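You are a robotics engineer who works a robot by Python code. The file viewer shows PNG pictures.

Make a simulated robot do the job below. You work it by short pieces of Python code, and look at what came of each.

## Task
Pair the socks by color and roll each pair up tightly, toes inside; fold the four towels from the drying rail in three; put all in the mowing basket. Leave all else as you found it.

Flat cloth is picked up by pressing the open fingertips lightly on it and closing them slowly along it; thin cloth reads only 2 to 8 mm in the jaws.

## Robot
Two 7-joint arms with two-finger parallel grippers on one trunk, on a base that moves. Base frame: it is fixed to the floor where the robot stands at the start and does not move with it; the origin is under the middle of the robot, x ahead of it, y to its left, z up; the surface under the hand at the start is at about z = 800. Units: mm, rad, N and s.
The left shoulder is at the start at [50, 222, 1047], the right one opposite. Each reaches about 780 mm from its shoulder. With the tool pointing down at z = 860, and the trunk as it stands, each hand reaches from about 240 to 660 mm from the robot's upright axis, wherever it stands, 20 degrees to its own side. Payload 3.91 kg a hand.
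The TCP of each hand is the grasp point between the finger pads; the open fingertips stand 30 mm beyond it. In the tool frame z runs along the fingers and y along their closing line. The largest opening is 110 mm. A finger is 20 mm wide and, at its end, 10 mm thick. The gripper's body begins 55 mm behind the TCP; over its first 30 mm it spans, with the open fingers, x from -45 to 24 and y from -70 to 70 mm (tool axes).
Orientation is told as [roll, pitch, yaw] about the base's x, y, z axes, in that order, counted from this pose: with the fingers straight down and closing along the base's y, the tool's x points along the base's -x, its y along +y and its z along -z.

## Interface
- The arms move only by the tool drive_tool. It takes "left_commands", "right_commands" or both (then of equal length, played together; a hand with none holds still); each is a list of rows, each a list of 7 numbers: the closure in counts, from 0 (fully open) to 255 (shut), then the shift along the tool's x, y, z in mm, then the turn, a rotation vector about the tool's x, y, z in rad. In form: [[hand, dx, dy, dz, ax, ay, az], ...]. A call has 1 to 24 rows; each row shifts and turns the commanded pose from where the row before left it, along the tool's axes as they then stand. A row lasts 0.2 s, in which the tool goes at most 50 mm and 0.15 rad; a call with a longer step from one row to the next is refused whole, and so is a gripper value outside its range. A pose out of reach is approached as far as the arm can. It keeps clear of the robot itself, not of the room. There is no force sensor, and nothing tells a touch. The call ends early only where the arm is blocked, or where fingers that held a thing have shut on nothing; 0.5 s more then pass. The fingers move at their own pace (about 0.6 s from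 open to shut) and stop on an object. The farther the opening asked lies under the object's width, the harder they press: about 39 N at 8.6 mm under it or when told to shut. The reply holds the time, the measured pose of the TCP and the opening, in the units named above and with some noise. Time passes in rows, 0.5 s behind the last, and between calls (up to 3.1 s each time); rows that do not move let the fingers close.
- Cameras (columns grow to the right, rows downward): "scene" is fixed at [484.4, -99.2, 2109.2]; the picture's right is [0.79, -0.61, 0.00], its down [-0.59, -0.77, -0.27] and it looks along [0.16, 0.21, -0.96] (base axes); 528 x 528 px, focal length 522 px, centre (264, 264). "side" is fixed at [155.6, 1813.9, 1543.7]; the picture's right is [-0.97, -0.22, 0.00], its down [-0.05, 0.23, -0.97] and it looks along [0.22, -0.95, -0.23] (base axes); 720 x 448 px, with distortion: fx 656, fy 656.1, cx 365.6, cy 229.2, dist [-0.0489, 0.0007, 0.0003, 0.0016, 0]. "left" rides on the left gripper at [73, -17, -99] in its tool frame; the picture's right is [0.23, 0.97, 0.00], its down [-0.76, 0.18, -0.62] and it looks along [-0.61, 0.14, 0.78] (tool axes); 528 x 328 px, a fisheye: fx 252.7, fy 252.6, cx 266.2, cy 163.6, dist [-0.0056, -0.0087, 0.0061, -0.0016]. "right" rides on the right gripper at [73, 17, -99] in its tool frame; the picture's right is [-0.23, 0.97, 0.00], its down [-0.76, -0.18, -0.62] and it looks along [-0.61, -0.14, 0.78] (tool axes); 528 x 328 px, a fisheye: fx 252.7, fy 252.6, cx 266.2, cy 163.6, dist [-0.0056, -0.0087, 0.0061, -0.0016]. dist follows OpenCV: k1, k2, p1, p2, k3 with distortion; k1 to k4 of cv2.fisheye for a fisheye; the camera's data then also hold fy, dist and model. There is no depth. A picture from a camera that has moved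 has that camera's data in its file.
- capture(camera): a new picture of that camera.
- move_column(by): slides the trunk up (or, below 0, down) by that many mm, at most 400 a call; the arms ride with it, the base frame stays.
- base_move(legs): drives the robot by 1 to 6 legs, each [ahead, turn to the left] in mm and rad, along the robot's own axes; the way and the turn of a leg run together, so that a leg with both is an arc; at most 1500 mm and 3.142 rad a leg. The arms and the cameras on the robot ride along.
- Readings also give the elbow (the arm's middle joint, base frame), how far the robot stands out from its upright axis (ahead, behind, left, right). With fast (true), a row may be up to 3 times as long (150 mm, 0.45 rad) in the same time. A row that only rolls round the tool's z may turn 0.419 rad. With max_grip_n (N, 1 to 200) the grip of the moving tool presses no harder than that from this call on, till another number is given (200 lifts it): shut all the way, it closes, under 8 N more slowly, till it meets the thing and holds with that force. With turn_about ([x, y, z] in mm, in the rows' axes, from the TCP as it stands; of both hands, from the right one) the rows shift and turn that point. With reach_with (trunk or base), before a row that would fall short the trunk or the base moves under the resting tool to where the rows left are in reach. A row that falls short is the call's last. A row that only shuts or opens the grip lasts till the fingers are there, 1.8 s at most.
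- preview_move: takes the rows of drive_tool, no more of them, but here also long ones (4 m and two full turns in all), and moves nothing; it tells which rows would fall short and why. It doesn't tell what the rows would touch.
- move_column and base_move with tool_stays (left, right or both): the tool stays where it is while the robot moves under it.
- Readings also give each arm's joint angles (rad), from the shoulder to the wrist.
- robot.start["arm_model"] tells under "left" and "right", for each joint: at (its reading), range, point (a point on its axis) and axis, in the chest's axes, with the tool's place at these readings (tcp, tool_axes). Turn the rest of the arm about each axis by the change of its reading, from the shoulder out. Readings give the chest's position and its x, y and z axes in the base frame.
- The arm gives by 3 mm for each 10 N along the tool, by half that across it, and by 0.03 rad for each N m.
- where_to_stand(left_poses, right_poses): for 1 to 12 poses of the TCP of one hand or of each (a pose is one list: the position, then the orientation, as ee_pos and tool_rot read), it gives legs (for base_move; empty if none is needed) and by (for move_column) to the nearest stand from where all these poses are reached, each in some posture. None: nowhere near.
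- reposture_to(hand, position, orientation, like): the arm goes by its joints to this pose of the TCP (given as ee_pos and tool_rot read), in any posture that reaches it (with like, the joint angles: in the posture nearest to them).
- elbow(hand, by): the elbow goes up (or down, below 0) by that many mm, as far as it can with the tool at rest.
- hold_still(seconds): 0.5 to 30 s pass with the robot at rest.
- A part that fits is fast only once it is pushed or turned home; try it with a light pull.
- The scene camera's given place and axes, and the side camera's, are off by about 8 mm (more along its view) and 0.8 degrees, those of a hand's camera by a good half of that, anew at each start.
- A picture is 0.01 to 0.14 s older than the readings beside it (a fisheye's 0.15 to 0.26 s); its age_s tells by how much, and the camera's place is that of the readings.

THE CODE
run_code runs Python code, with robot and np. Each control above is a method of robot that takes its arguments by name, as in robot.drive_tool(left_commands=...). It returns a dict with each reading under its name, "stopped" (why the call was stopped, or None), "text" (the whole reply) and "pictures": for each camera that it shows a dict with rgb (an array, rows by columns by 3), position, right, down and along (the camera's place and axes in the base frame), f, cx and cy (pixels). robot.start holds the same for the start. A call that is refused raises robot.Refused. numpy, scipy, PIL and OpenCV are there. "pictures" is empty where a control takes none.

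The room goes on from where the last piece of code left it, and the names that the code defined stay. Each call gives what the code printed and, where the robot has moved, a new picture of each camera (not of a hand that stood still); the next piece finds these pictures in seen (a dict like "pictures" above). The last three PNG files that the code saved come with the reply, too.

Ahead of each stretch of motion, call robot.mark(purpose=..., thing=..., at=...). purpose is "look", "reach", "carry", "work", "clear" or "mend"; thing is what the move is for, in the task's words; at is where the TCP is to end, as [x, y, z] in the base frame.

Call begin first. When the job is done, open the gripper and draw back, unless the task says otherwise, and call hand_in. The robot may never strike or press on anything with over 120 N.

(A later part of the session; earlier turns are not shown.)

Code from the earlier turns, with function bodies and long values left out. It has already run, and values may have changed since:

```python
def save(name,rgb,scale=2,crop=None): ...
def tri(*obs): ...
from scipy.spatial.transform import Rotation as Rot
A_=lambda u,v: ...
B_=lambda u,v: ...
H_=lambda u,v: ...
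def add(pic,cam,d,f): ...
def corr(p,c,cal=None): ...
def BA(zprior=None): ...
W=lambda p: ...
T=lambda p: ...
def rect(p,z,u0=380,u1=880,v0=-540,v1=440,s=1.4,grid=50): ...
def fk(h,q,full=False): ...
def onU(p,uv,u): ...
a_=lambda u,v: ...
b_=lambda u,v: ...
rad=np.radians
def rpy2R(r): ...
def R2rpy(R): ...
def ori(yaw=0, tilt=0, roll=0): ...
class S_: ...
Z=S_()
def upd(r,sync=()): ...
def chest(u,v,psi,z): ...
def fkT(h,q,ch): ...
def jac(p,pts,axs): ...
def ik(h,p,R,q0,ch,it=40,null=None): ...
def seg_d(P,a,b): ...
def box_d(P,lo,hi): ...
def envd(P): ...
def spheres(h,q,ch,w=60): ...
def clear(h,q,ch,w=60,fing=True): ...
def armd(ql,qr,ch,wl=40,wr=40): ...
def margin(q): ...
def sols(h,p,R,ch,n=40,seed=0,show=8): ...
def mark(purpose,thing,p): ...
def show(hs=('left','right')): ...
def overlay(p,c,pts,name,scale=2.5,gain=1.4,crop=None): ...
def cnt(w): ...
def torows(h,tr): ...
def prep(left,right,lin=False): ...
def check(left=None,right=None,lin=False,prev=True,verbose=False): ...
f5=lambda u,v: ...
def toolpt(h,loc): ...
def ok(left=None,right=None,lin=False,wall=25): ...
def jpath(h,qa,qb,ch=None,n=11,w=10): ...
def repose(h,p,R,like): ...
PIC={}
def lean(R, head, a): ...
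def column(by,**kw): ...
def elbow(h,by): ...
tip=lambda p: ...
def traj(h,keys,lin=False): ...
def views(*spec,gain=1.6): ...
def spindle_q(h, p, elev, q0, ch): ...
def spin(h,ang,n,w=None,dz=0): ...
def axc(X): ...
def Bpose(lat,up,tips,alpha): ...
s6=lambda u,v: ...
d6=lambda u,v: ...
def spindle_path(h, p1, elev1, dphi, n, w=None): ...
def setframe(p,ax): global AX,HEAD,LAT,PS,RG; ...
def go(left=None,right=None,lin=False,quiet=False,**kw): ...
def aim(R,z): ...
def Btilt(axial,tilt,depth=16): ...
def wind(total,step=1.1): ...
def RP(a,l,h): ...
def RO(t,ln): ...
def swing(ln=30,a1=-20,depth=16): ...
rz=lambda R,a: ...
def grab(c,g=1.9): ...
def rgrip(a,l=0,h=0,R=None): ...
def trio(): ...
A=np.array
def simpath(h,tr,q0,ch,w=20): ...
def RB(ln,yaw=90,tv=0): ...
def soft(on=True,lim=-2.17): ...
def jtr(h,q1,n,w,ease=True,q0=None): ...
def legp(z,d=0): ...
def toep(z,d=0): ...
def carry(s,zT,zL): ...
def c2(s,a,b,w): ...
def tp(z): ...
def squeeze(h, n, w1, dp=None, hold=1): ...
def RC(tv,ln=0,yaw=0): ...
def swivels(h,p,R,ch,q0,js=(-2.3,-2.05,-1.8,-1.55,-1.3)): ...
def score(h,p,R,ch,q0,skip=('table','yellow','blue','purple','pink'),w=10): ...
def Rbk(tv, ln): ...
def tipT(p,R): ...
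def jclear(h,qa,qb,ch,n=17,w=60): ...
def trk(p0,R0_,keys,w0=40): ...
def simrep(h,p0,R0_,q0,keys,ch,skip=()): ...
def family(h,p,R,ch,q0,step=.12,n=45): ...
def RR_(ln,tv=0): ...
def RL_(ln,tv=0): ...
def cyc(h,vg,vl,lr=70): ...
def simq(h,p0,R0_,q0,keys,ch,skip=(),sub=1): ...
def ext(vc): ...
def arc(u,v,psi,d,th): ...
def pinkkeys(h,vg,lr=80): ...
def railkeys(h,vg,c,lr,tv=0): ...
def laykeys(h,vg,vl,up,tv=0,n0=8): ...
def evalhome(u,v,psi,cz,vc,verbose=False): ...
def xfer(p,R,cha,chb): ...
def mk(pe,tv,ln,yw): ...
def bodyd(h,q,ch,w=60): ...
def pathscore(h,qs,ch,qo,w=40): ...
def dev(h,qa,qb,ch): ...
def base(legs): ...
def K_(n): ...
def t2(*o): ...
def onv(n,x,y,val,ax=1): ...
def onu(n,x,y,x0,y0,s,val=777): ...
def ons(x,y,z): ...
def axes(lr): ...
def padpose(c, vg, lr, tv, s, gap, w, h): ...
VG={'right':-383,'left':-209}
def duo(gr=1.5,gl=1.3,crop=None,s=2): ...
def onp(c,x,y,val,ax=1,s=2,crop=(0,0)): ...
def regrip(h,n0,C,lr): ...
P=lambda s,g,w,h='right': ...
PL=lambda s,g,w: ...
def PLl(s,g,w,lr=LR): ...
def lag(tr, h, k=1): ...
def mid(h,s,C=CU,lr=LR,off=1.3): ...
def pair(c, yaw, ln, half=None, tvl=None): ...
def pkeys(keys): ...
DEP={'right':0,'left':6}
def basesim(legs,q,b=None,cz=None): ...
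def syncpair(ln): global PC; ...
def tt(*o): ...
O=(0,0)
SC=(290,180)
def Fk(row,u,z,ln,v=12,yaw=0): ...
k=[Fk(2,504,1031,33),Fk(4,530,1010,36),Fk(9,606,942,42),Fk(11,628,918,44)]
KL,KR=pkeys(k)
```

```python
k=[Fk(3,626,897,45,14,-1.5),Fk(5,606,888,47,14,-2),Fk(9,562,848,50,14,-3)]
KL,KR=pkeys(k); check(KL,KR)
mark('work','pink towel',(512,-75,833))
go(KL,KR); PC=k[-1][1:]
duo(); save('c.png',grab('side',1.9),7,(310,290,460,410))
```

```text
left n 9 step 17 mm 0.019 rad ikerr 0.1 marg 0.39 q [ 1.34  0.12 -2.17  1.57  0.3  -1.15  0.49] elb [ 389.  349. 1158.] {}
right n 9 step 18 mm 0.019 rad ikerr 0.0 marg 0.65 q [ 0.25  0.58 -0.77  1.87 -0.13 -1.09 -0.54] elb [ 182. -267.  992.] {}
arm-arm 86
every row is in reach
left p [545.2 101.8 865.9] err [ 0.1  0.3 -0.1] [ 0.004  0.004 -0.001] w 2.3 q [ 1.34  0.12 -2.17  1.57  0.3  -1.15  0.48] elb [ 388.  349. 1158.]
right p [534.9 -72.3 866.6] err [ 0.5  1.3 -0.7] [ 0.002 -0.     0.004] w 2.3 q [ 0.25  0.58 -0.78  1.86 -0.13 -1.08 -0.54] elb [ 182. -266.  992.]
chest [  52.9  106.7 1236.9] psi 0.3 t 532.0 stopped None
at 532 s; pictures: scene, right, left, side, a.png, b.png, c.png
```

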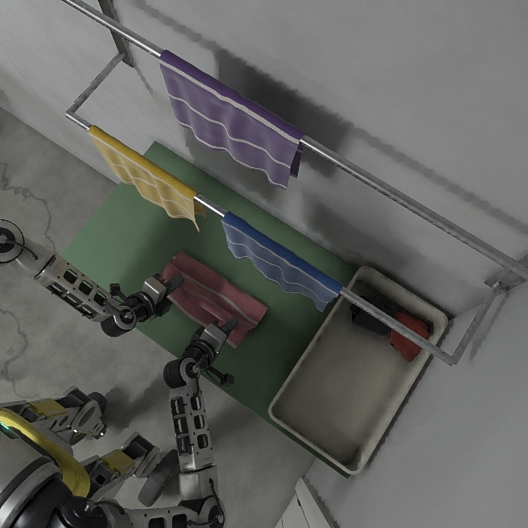

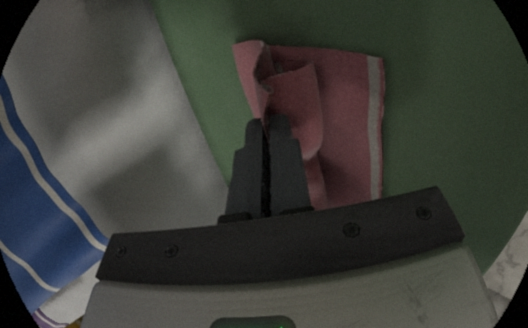

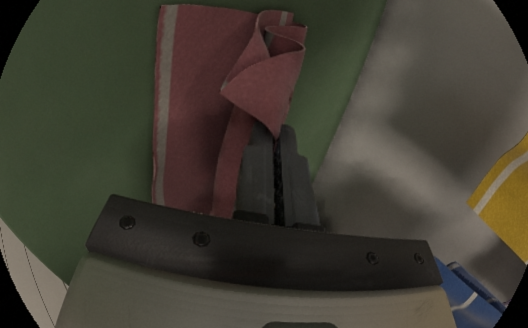

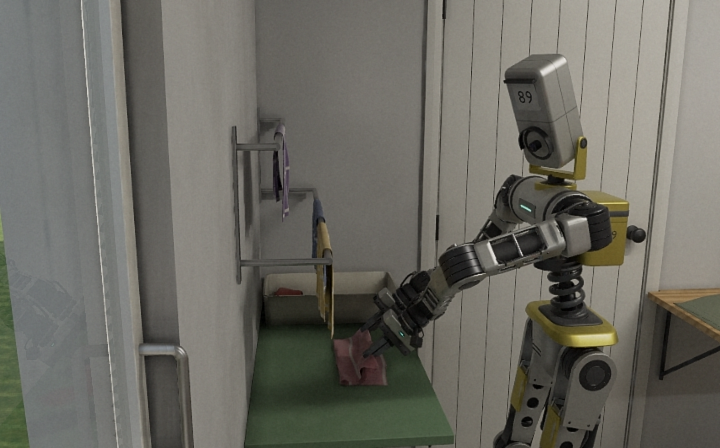

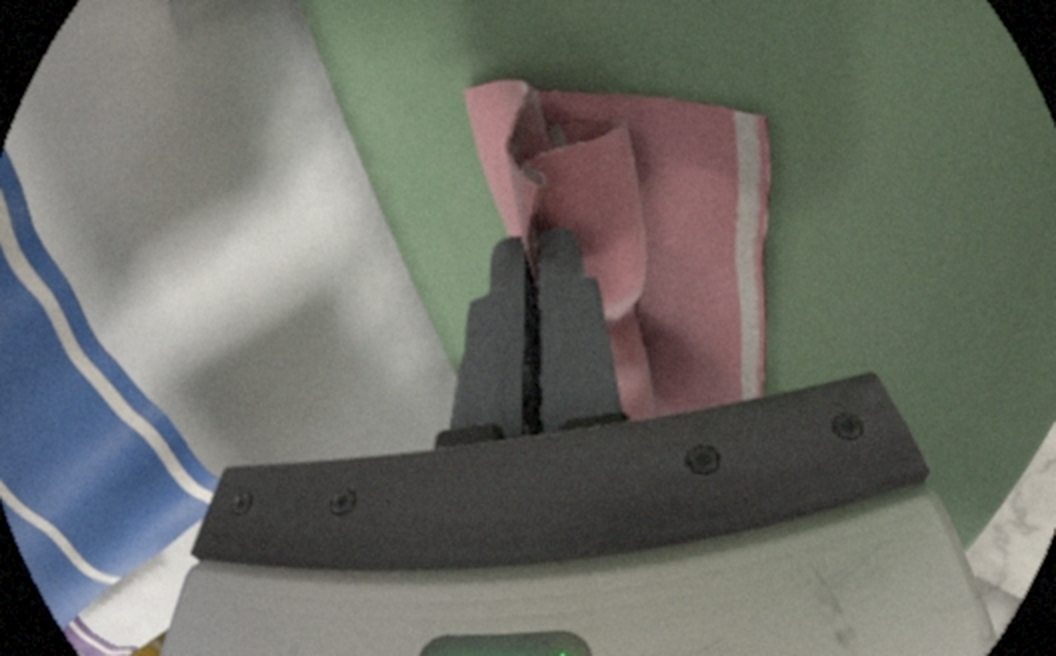

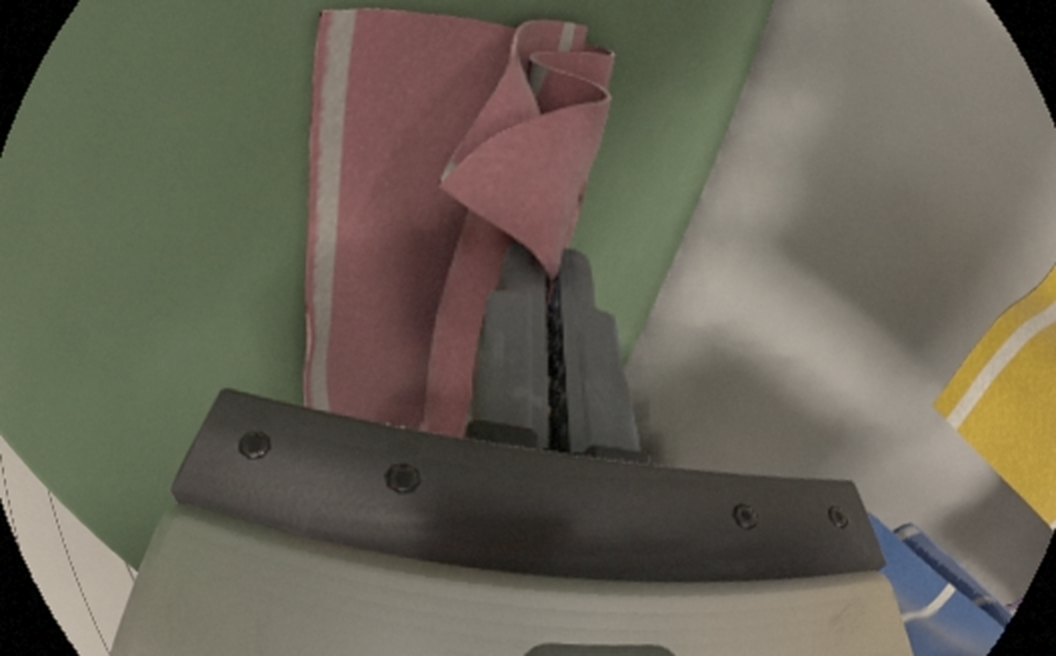

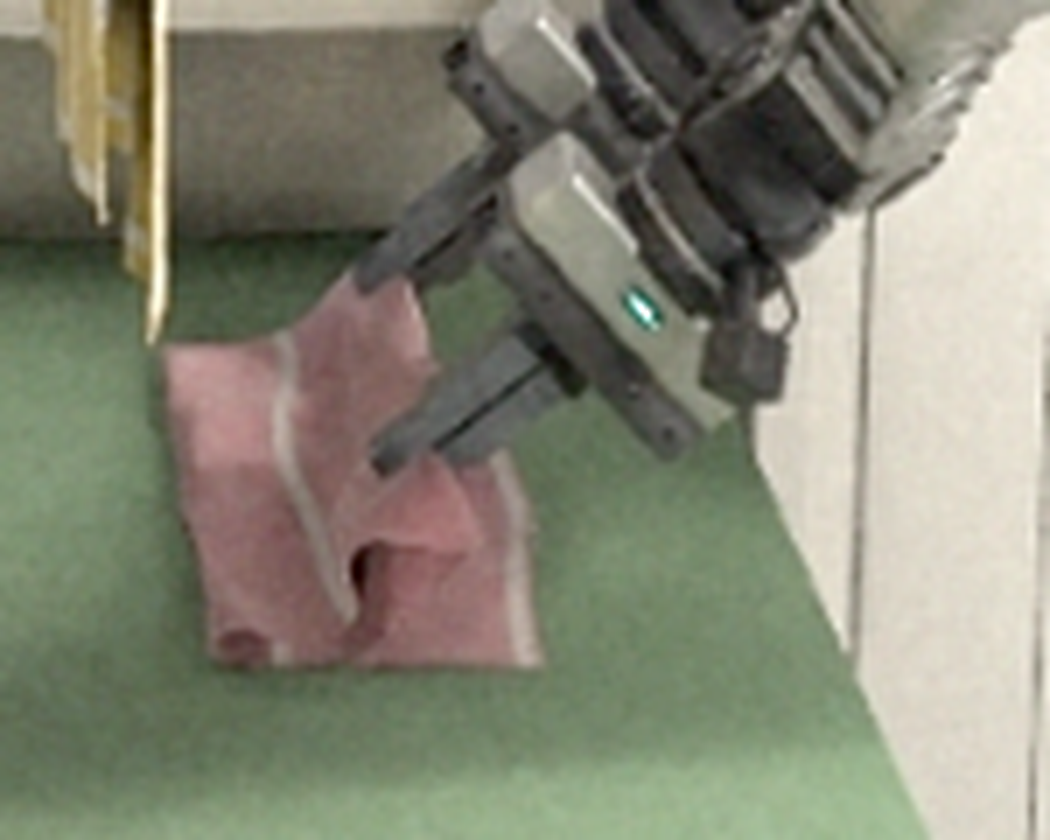

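```python
k=[Fk(3,541,832,52,14,-3),Fk(5,535,822,52,13,-3)]
KL,KR=pkeys(k); check(KL,KR,prev=False)
go(KL,KR); PC=k[-1][1:]
duo(); save('c.png',grab('side',1.9),7,(310,290,460,410))
```

```text
left n 5 step 11 mm 0.015 rad ikerr 0.1 marg 0.35 q [ 1.26  0.09 -2.21  1.57  0.18 -1.22  0.57] elb [ 381.  343. 1133.] {'table': (15, 5)}
right n 5 step 11 mm 0.015 rad ikerr 0.1 marg 0.63 q [ 0.14  0.59 -0.79  1.87 -0.28 -1.01 -0.45] elb [ 154. -270.  987.] {'table': (16, 5)}
arm-arm 86
left p [518.4 100.8 838.8] err [ 0.9  0.3 -0.4] [ 0.005  0.002 -0.   ] w 2.3 q [ 1.25  0.1  -2.2   1.57  0.18 -1.22  0.56] elb [ 380.  344. 1131.]
right p [508.3 -73.4 840. ] err [ 1.6  1.2 -0.5] [ 0.002 -0.001  0.004] w 2.3 q [ 0.14  0.59 -0.78  1.86 -0.28 -1.   -0.45] elb [ 155. -268.  986.]
chest [  53.   106.7 1236.9] psi 0.3 t 533.5 stopped None
at 534 s; pictures: scene, right, left, side, a.png, b.png, c.png
```

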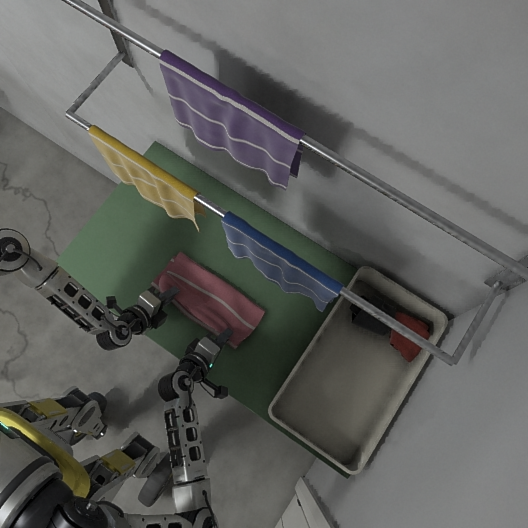

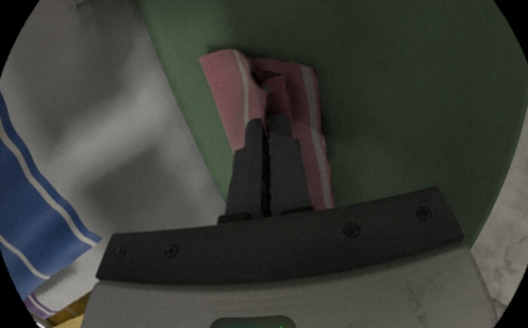

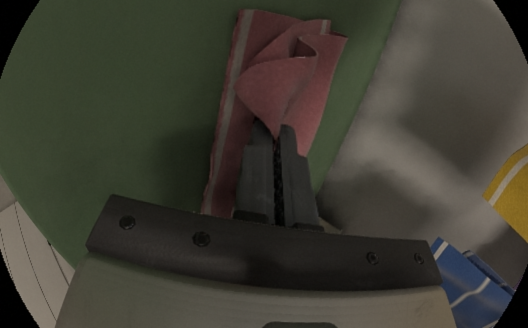

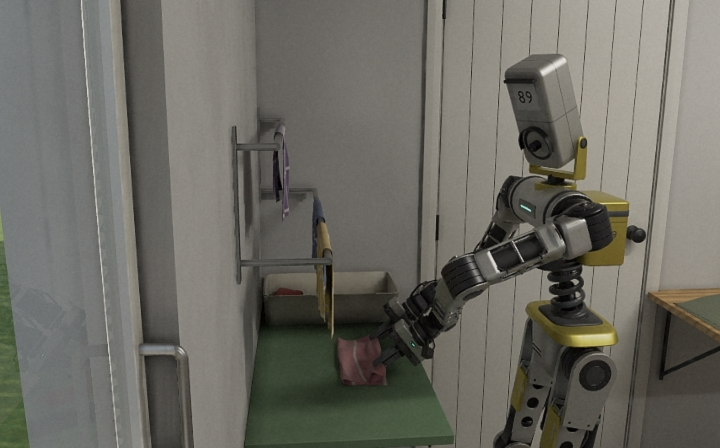

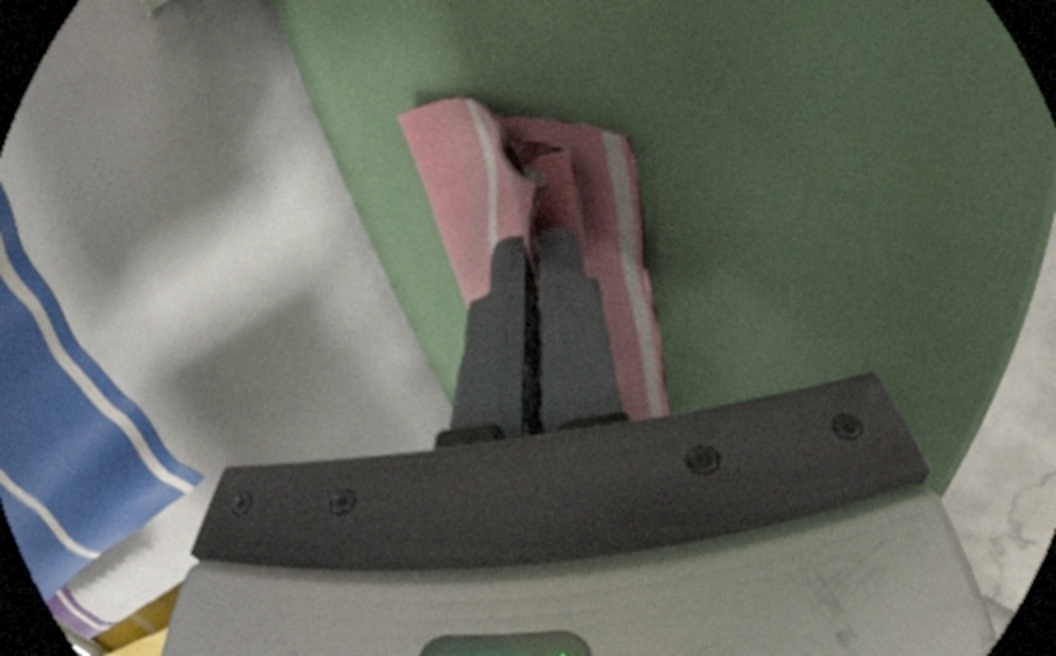

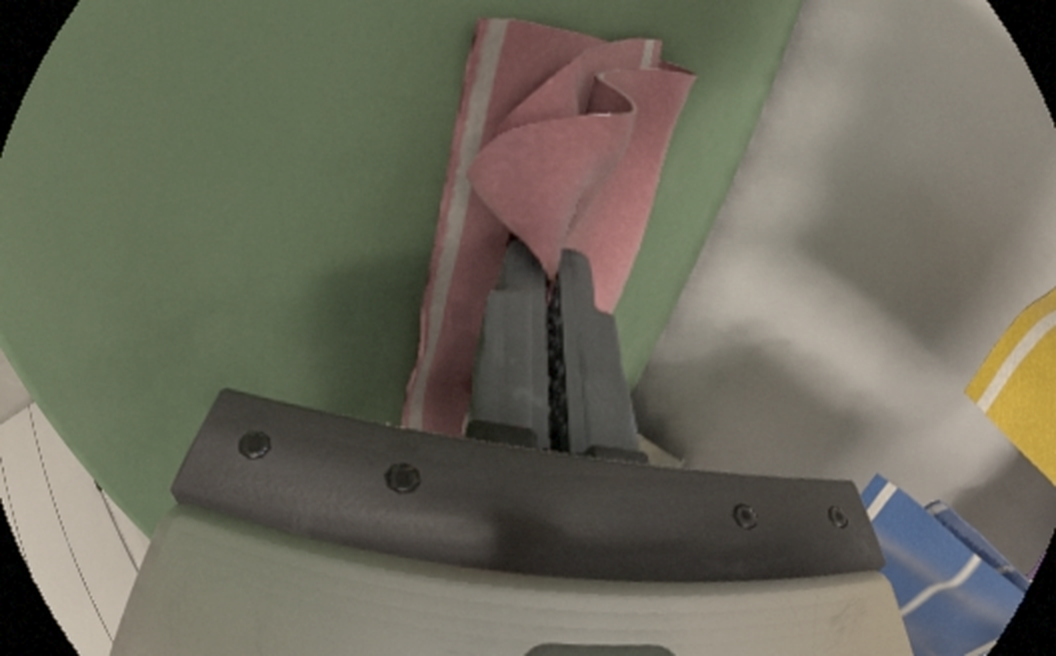

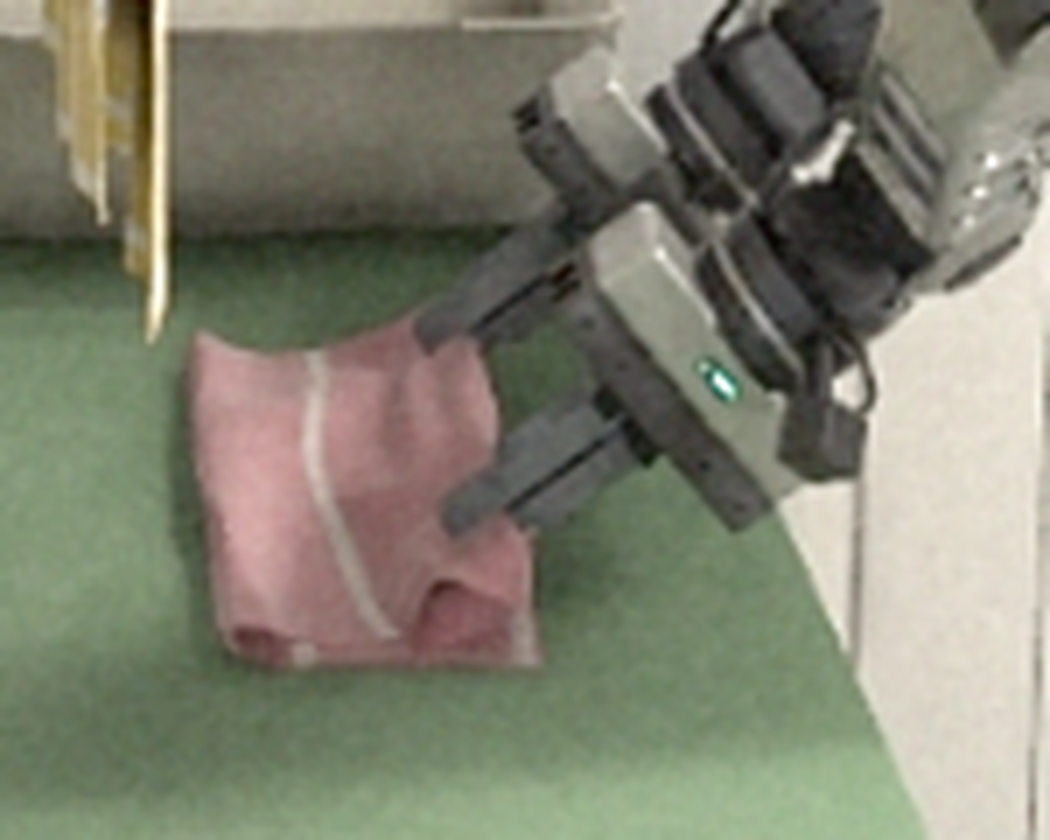

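```python
save('a.png',grab('right',2.4),6,(185,35,345,170)); save('b.png',grab('left',1.9),6,(200,0,360,150)); save('c.png',grab('scene',2.0),8,(140,240,285,365))
```

```text
at 534 s; pictures: a.png, b.png, c.png
```

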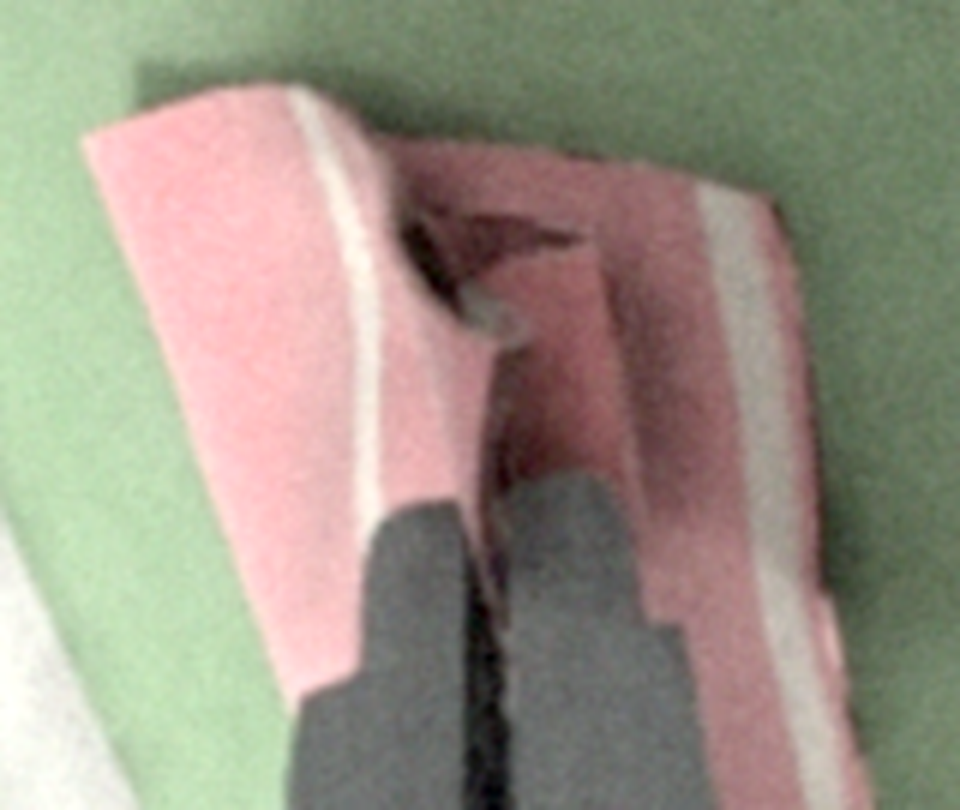

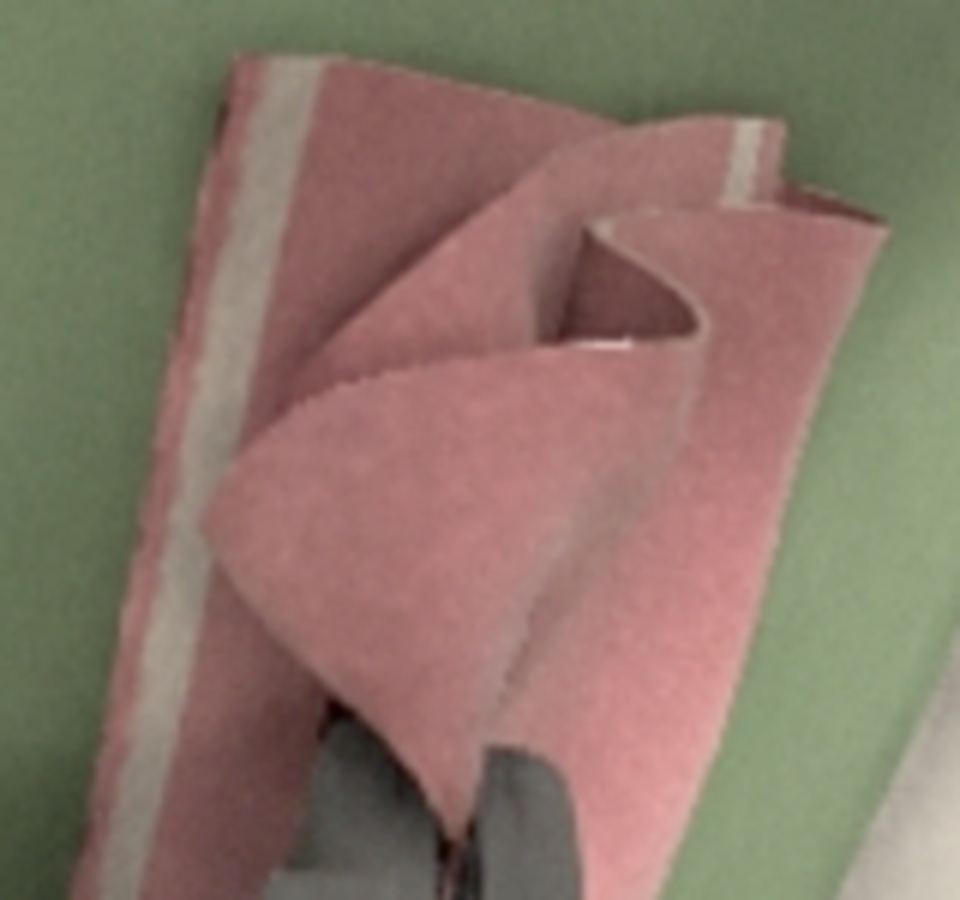

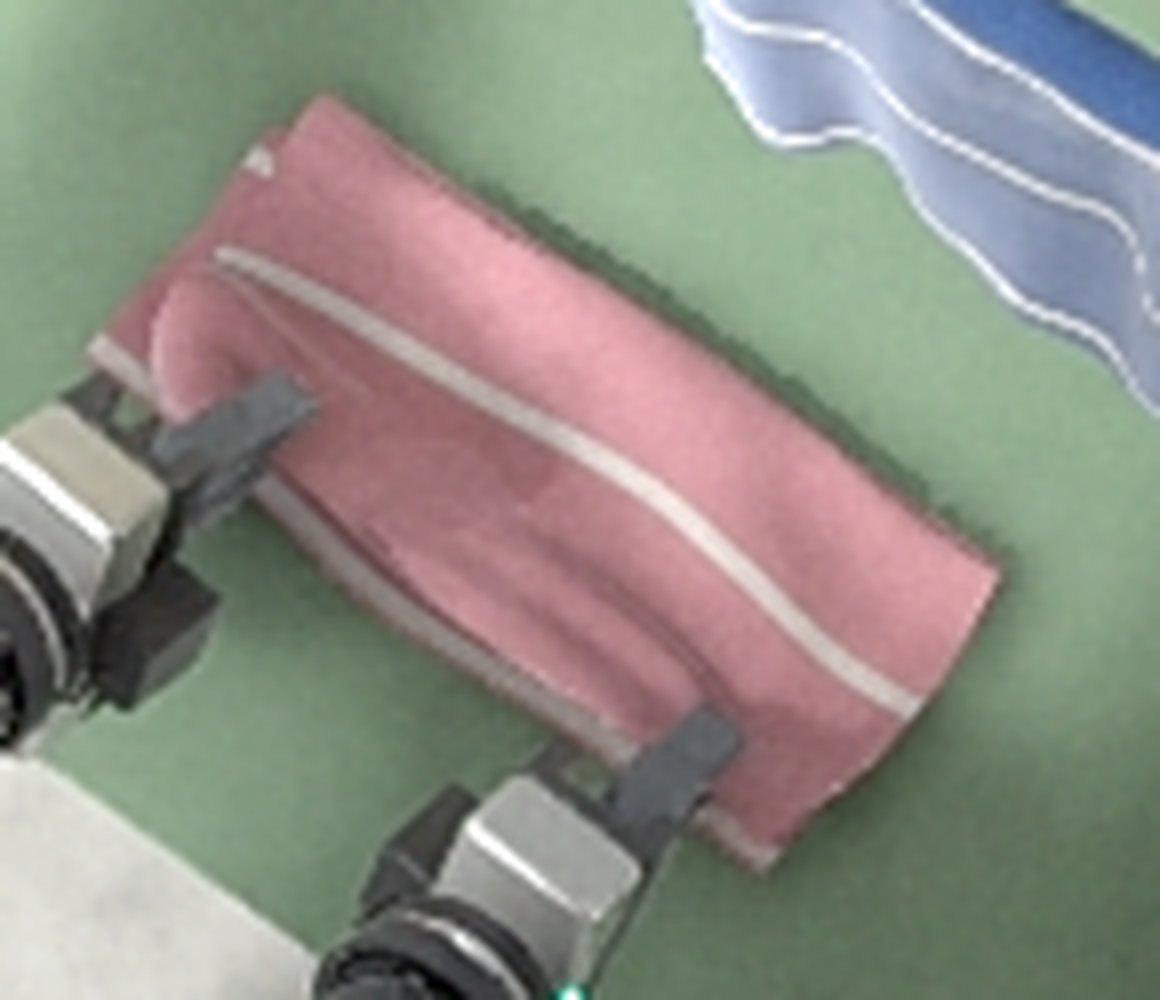

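```python
k=[Fk(2,528,819,52,13,-3)]
KL,KR=pkeys(k); pl,Rl,_=KL[-1]; dv=Rot.from_euler('z',rad(-3)).apply([0,1,0])
KL=KL+[(pl+A([0,0,1]),Rl,8),(pl+A([0,0,2.5]),Rl,15)]+[(pl+A([0,0,2.5])+dv*d,Rl,15) for d in(6,16,27,38,49,58)]
check(KL,KR,prev=False)
mark('work','pink towel',KL[-1][0])
go(KL,KR); PC=k[-1][1:]
save('a.png',grab('side',1.9),7,(310,290,460,410)); save('b.png',grab('left',1.9),4,(140,0,400,230)); save('c.png',grab('scene',2.0),8,(130,235,285,365))
```

```text
left n 10 step 11 mm 0.000 rad ikerr 0.1 marg 0.30 q [ 1.29  0.26 -2.26  1.71  0.09 -1.21  0.61] elb [ 378.  392. 1143.] {'table': (8, 4)}
right n 10 step 4 mm 0.000 rad ikerr 0.1 marg 0.63 q [ 0.11  0.6  -0.79  1.88 -0.3  -1.01 -0.43] elb [ 148. -271.  986.] {'table': (13, 2)}
arm-arm 86
left p [514.1 158.6 838.4] err [ 0.5  0.2 -0.3] [ 0.003  0.004 -0.   ] w 15.6 q [ 1.24  0.29 -2.2   1.71  0.07 -1.21  0.55] elb [ 372.  402. 1132.]
right p [500.7 -73.8 837.2] err [ 0.9  0.8 -0.3] [ 0.003 -0.001  0.004] w 2.3 q [ 0.12  0.6  -0.78  1.88 -0.3  -1.   -0.44] elb [ 149. -270.  985.]
chest [  53.   106.6 1235.9] psi 0.3 t 536.0 stopped None
at 536 s; pictures: scene, right, left, side, a.png, b.png, c.png
```

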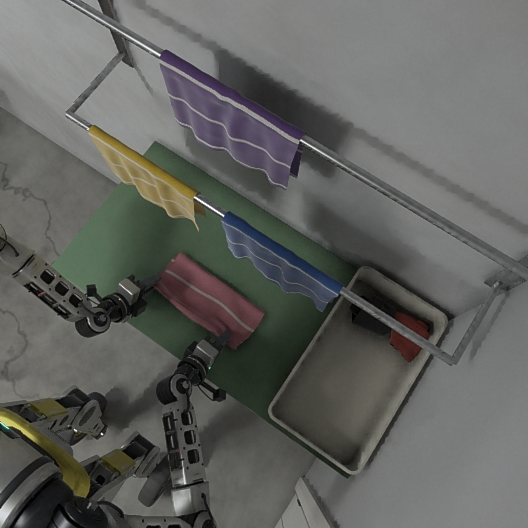

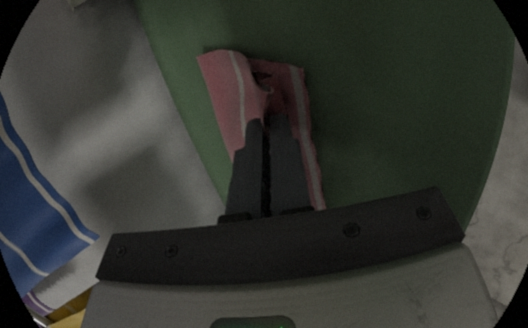

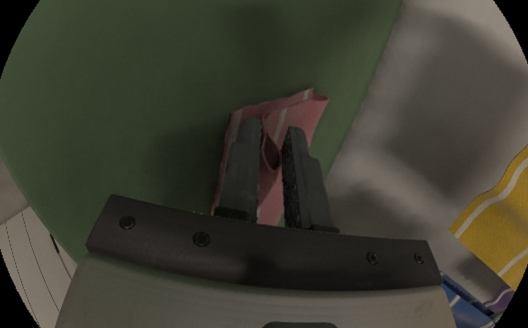

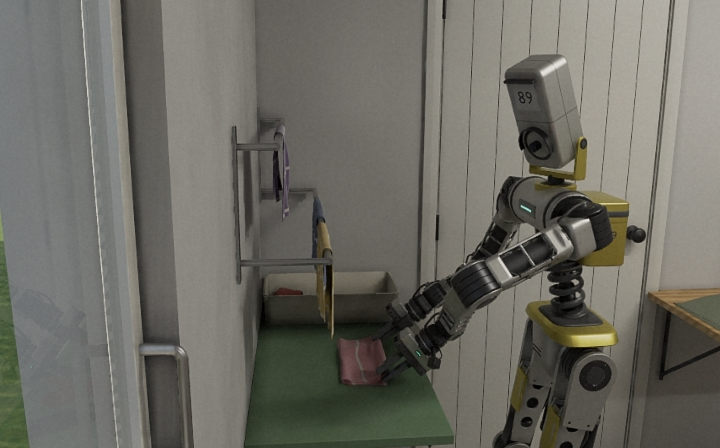

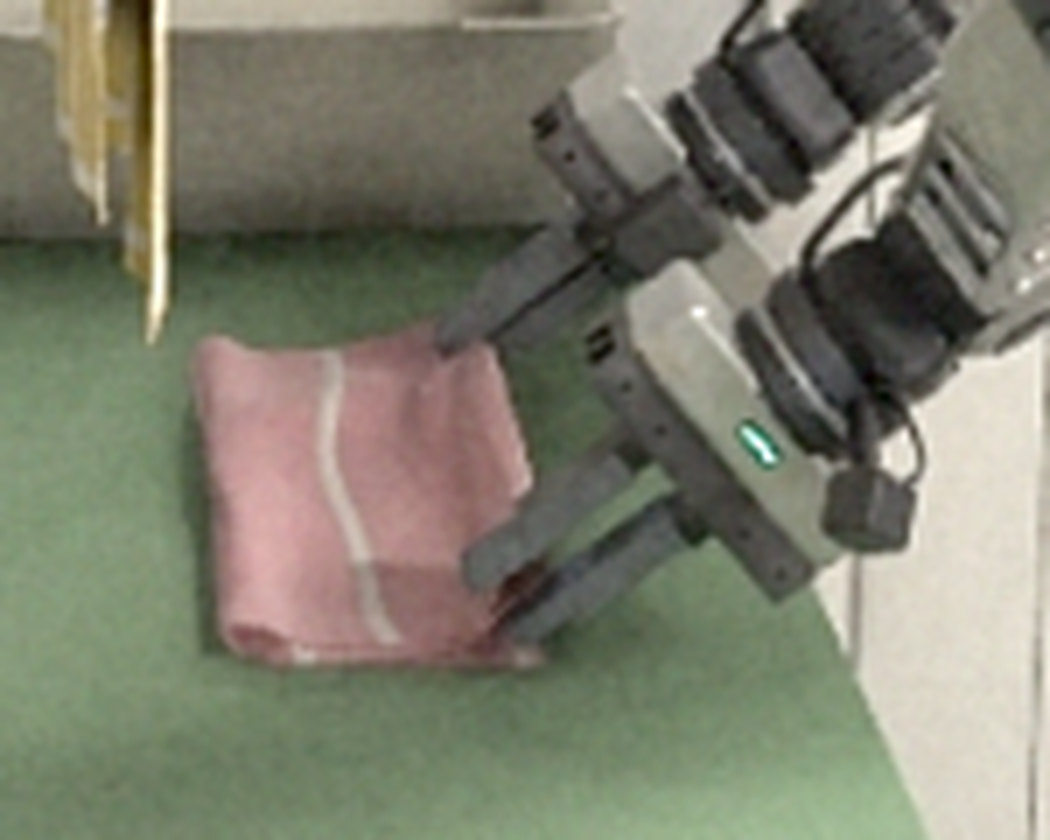

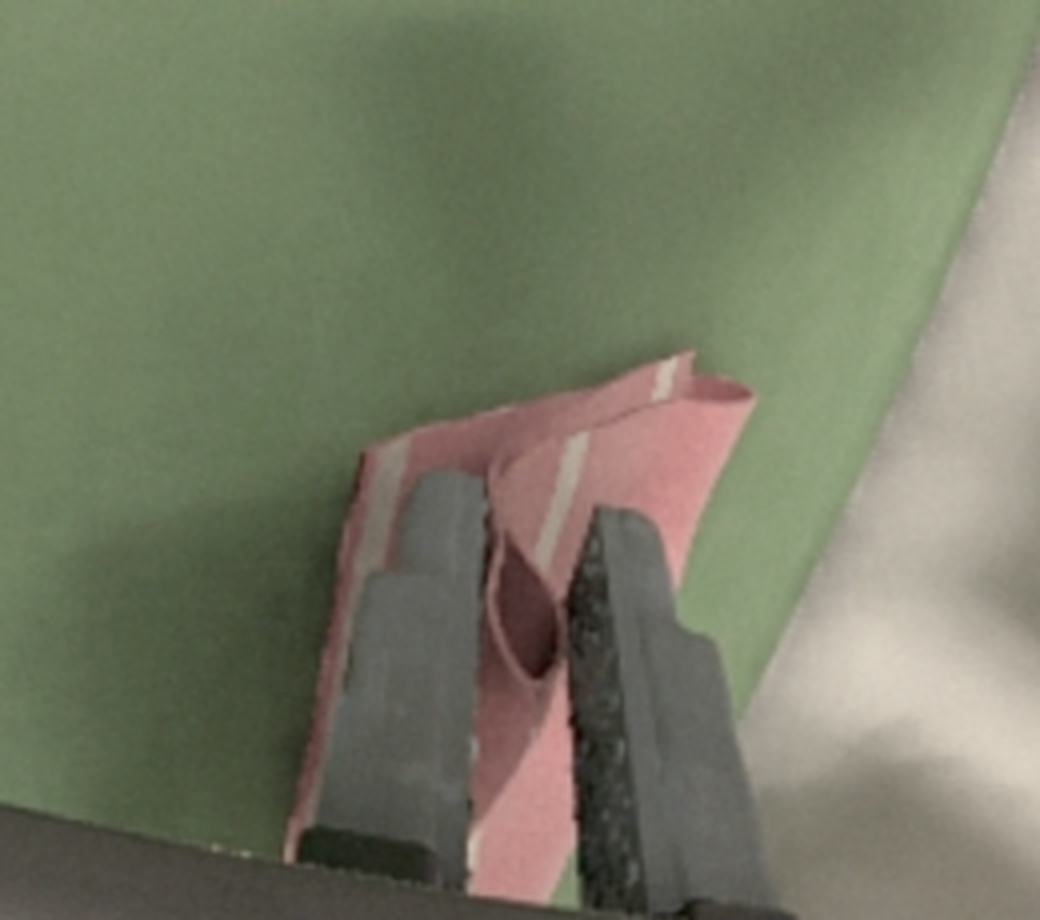

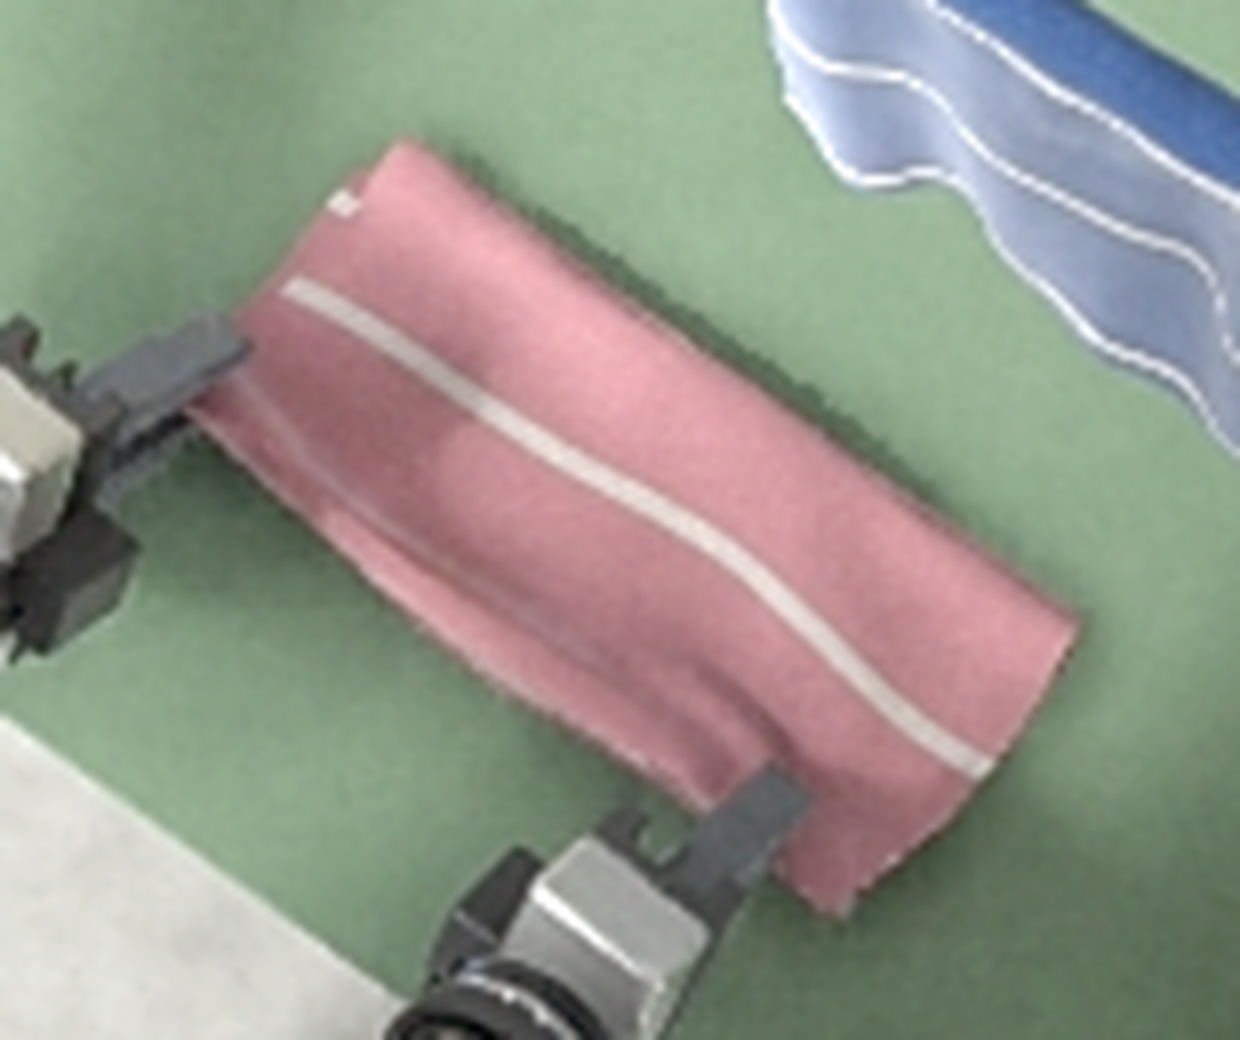

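```python
def Ft(F,R): return A(F,float)-30*R[:,2]
def RT_(yaw,ln,tv=28): return Rot.from_euler('z',rad(yaw)).as_matrix()@RB(ln,90,tv)   # yaw 90: pinch on the shelf, 0: in the basket
print(Rot.from_matrix(RT_(90,0,30)@ori(0,30,180).T).magnitude())
def kF(row,F,R,w=None): return (row,Ft(F,R),R,w)
def transfer(pv=122,pu=577,zf=812,lnf=10):
    return [kF(3,(pu,pv-18,850),RT_(90,-3)),kF(9,(pu-10,pv-150,985),RT_(75,5)),kF(14,(520,pv-250,1125),RT_(40,18)),kF(20,(462,-330,1135),RT_(3,28)),kF(23,(450,-372,1095),RT_(0,28)),kF(26,(446,-372,1030),RT_(0,26)),kF(37,(668,-372,zf),RT_(0,lnf))]
soft(True)
for cz in(1236,1190,1150):
    ch=chest(53,106.7,.3,cz); print('chest',cz)
    k0=[kF(4,(500,-70,850),RR_(48),30),kF(16,(577,122,860),RT_(87,0),48),kF(18,(577,122,812),RT_(87,0),48)]
    q=simrep('right',Z.cp['right'],Z.cR['right'],Z.q['right'],k0,ch)
    simrep('right',k0[-1][1],k0[-1][2],q,transfer(),ch)
soft(False)
```

```text
5.509084311921258e-16
chest 1236
  4 [478. -70. 870.] [ 0.12  0.67 -0.78  2.06 -0.14 -1.13 -0.53] elb [ 149. -290.  998.] e0 m0.45 {'table': 6}
  16 [563. 123. 886.] [ 0.92  0.12 -1.3   1.37  0.45 -1.43 -1.9 ] elb [ 345. -131. 1060.] e0 m0.45 {}
  18 [563. 123. 838.] [ 0.87  0.09 -1.34  1.25  0.4  -1.3  -1.89] elb [ 334. -122. 1046.] e0 m0.49 {'table': 9}
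  3 [563. 105. 876.] [ 0.92  0.16 -1.33  1.39  0.45 -1.41 -1.96] elb [ 343. -143. 1060.] e0 m0.51 {'table': 18}
  9 [ 553.  -27. 1011.] [ 0.98  0.57 -1.04  1.89  0.68 -1.68 -1.83] elb [ 327. -260. 1100.] e0 m0.33 {}
  14 [ 505. -122. 1150.] [ 1.25  0.85 -0.92  2.15  0.99 -1.96 -1.2 ] elb [ 308. -326. 1182.] e0 m0.04 {}
  20 [ 449. -317. 1158.] [ 1.04  1.46 -0.73  2.23  1.02 -1.78 -0.9 ] elb [ 153. -409. 1225.] e0 m0.03 {}
  23 [ 438. -358. 1118.] [ 0.92  1.64 -0.83  2.21  0.99 -1.53 -0.86] elb [ 109. -413. 1250.] e0 m0.30 {}
  26 [ 434. -358. 1054.] [ 0.81  1.62 -0.95  2.2   0.86 -1.41 -0.75] elb [ 114. -413. 1244.] e0 m0.30 {}
  37 [ 663. -358.  838.] [ 1.14  0.29 -1.16  0.07  0.71 -0.96 -1.5 ] elb [ 371. -182. 1121.] e22 m0.04 {'table': 8, 'basket': 3, 'blue': -7}
chest 1190
  4 [478. -70. 870.] [ 0.17  0.7  -0.75  2.18 -0.05 -1.27 -0.58] elb [ 160. -295.  959.] e0 m0.33 {'table': 6}
  16 [563. 123. 886.] [ 0.98  0.13 -1.26  1.46  0.5  -1.54 -1.91] elb [ 355. -134. 1029.] e0 m0.33 {}
  18 [563. 123. 838.] [ 0.92  0.12 -1.3   1.37  0.44 -1.42 -1.9 ] elb [ 344. -130. 1013.] e0 m0.52 {'table': 9}
  3 [563. 105. 876.] [ 0.98  0.18 -1.28  1.48  0.5  -1.52 -1.97] elb [ 353. -148. 1029.] e0 m0.48 {'table': 18}
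  9 [ 553.  -27. 1011.] [ 1.05  0.54 -0.97  1.91  0.74 -1.79 -1.85] elb [ 339. -254. 1069.] e0 m0.21 {}
  14 [ 505. -122. 1150.] [ 1.48  0.86 -1.02  2.1   1.14 -1.97 -1.18] elb [ 313. -328. 1181.] e0 m0.03 {}
  20 [ 449. -317. 1158.] [ 1.41  1.42 -0.95  2.17  1.11 -1.89 -0.96] elb [ 167. -407. 1192.] e0 m0.04 {}
  23 [ 438. -358. 1118.] [ 1.31  1.59 -1.02  2.18  1.07 -1.68 -0.95] elb [ 119. -413. 1197.] e0 m0.18 {}
  26 [ 434. -358. 1054.] [ 1.19  1.62 -1.15  2.21  0.96 -1.53 -0.86] elb [ 111. -413. 1197.] e0 m0.31 {}
  37 [ 663. -358.  838.] [ 1.18  0.45 -1.31  0.38  0.83 -1.12 -1.41] elb [ 362. -227. 1090.] e0 m0.33 {'table': 5, 'basket': 6, 'blue': -14}
chest 1150
  4 [478. -70. 870.] [ 0.23  0.7  -0.71  2.28  0.03 -1.39 -0.62] elb [ 174. -297.  924.] e0 m0.24 {'table': 6}
  16 [563. 123. 886.] [ 1.04  0.13 -1.22  1.52  0.55 -1.62 -1.92] elb [ 364. -135. 1005.] e0 m0.24 {}
  18 [563. 123. 838.] [ 0.97  0.13 -1.27  1.45  0.49 -1.52 -1.9 ] elb [ 354. -134.  987.] e0 m0.43 {'table': 9}
  3 [563. 105. 876.] [ 1.04  0.18 -1.25  1.54  0.55 -1.61 -1.98] elb [ 362. -149. 1004.] e0 m0.40 {'table': 18}
  9 [ 553.  -27. 1011.] [ 1.12  0.52 -0.92  1.9   0.8  -1.88 -1.87] elb [ 350. -247. 1045.] e0 m0.13 {}
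  14 [ 505. -122. 1150.] [ 1.68  0.86 -1.12  2.03  1.27 -1.95 -1.18] elb [ 311. -328. 1182.] e0 m0.05 {}
  20 [ 449. -317. 1158.] [ 1.68  1.37 -1.09  2.1   1.17 -1.97 -1.01] elb [ 180. -403. 1167.] e0 m0.03 {}
  23 [ 438. -358. 1118.] [ 1.59  1.54 -1.15  2.13  1.12 -1.8  -1.02] elb [ 133. -412. 1159.] e0 m0.08 {}
  26 [ 434. -358. 1054.] [ 1.47  1.6  -1.27  2.19  1.04 -1.65 -0.93] elb [ 116. -413. 1155.] e0 m0.25 {}
  37 [ 663. -358.  838.] [ 1.27  0.57 -1.47  0.6   0.95 -1.22 -1.33] elb [ 355. -258. 1075.] e0 m0.34 {'table': 5, 'basket': 6, 'blue': -14}
at 536 s; pictures: none, as the robot has not moved
```

```python
def rel(h,w,du=-42):
    p,R=Z.cp[h],Z.cR[h]; y=R[:,1]*np.sign(R[2,1]); o=p+y*(w-max(Z.w[h],3))/2+A([0,0,1.])
    return [(2,o,R,w),(4,o+A([du*.7,0,3]),R,w),(5,o+A([du,0,12]),R,w)]
KL=rel('left',24)+[(10,(480,235,960),RL_(55,2),30),(17,(540,290,1125),RL_(62,2),30)]
KR=rel('right',22)+[(9,(480,-55,900),RT_(15,40,8),34),kF(19,(577,122,880),RT_(88,0),48)]
check(KL,KR)
mark('clear','pink towel',KR[2][1])
TL,TR=traj('left',KL),traj('right',KR)
go(TL[:5],TR[:5],quiet=True,max_grip_n=200)
mark('reach','pink towel',KR[-1][1])
go(TL[5:],TR[5:])
save('a.png',grab('right',1.7),2); save('b.png',grab('side',1.9),7,(310,290,460,410)); save('c.png',grab('scene',2.0),8,(130,235,285,365))
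```

```text
left n 19 step 31 mm 0.017 rad ikerr 0.0 marg 0.17 q [ 1.97  0.92 -2.11  2.31  0.45 -1.17  0.17] elb [ 283.  557. 1302.] {'table': (9, 1)}
right n 19 step 25 mm 0.135 rad ikerr 0.1 marg 0.38 q [ 0.95  0.13 -1.28  1.42  0.47 -1.47 -1.92] elb [ 349. -135. 1067.] {'table': (13, 2)}
arm-arm 81
every row is in reach
left p [ 540.9  290.5 1124.7] err [ 0.9  0.5 -0.3] [-0.003  0.     0.005] w 30.4 q [ 1.93  0.93 -2.06  2.31  0.45 -1.18  0.15] elb [ 283.  559. 1294.]
right p [563.9 123.1 906.4] err [ 1.   0.6 -0.1] [-0.002 -0.     0.003] w 48.6 q [ 0.95  0.13 -1.28  1.42  0.48 -1.46 -1.92] elb [ 349. -134. 1067.]
chest [  52.9  106.8 1235.7] psi 0.3 t 540.8 stopped None
at 541 s; pictures: scene, right, left, side, a.png, b.png, c.png
```

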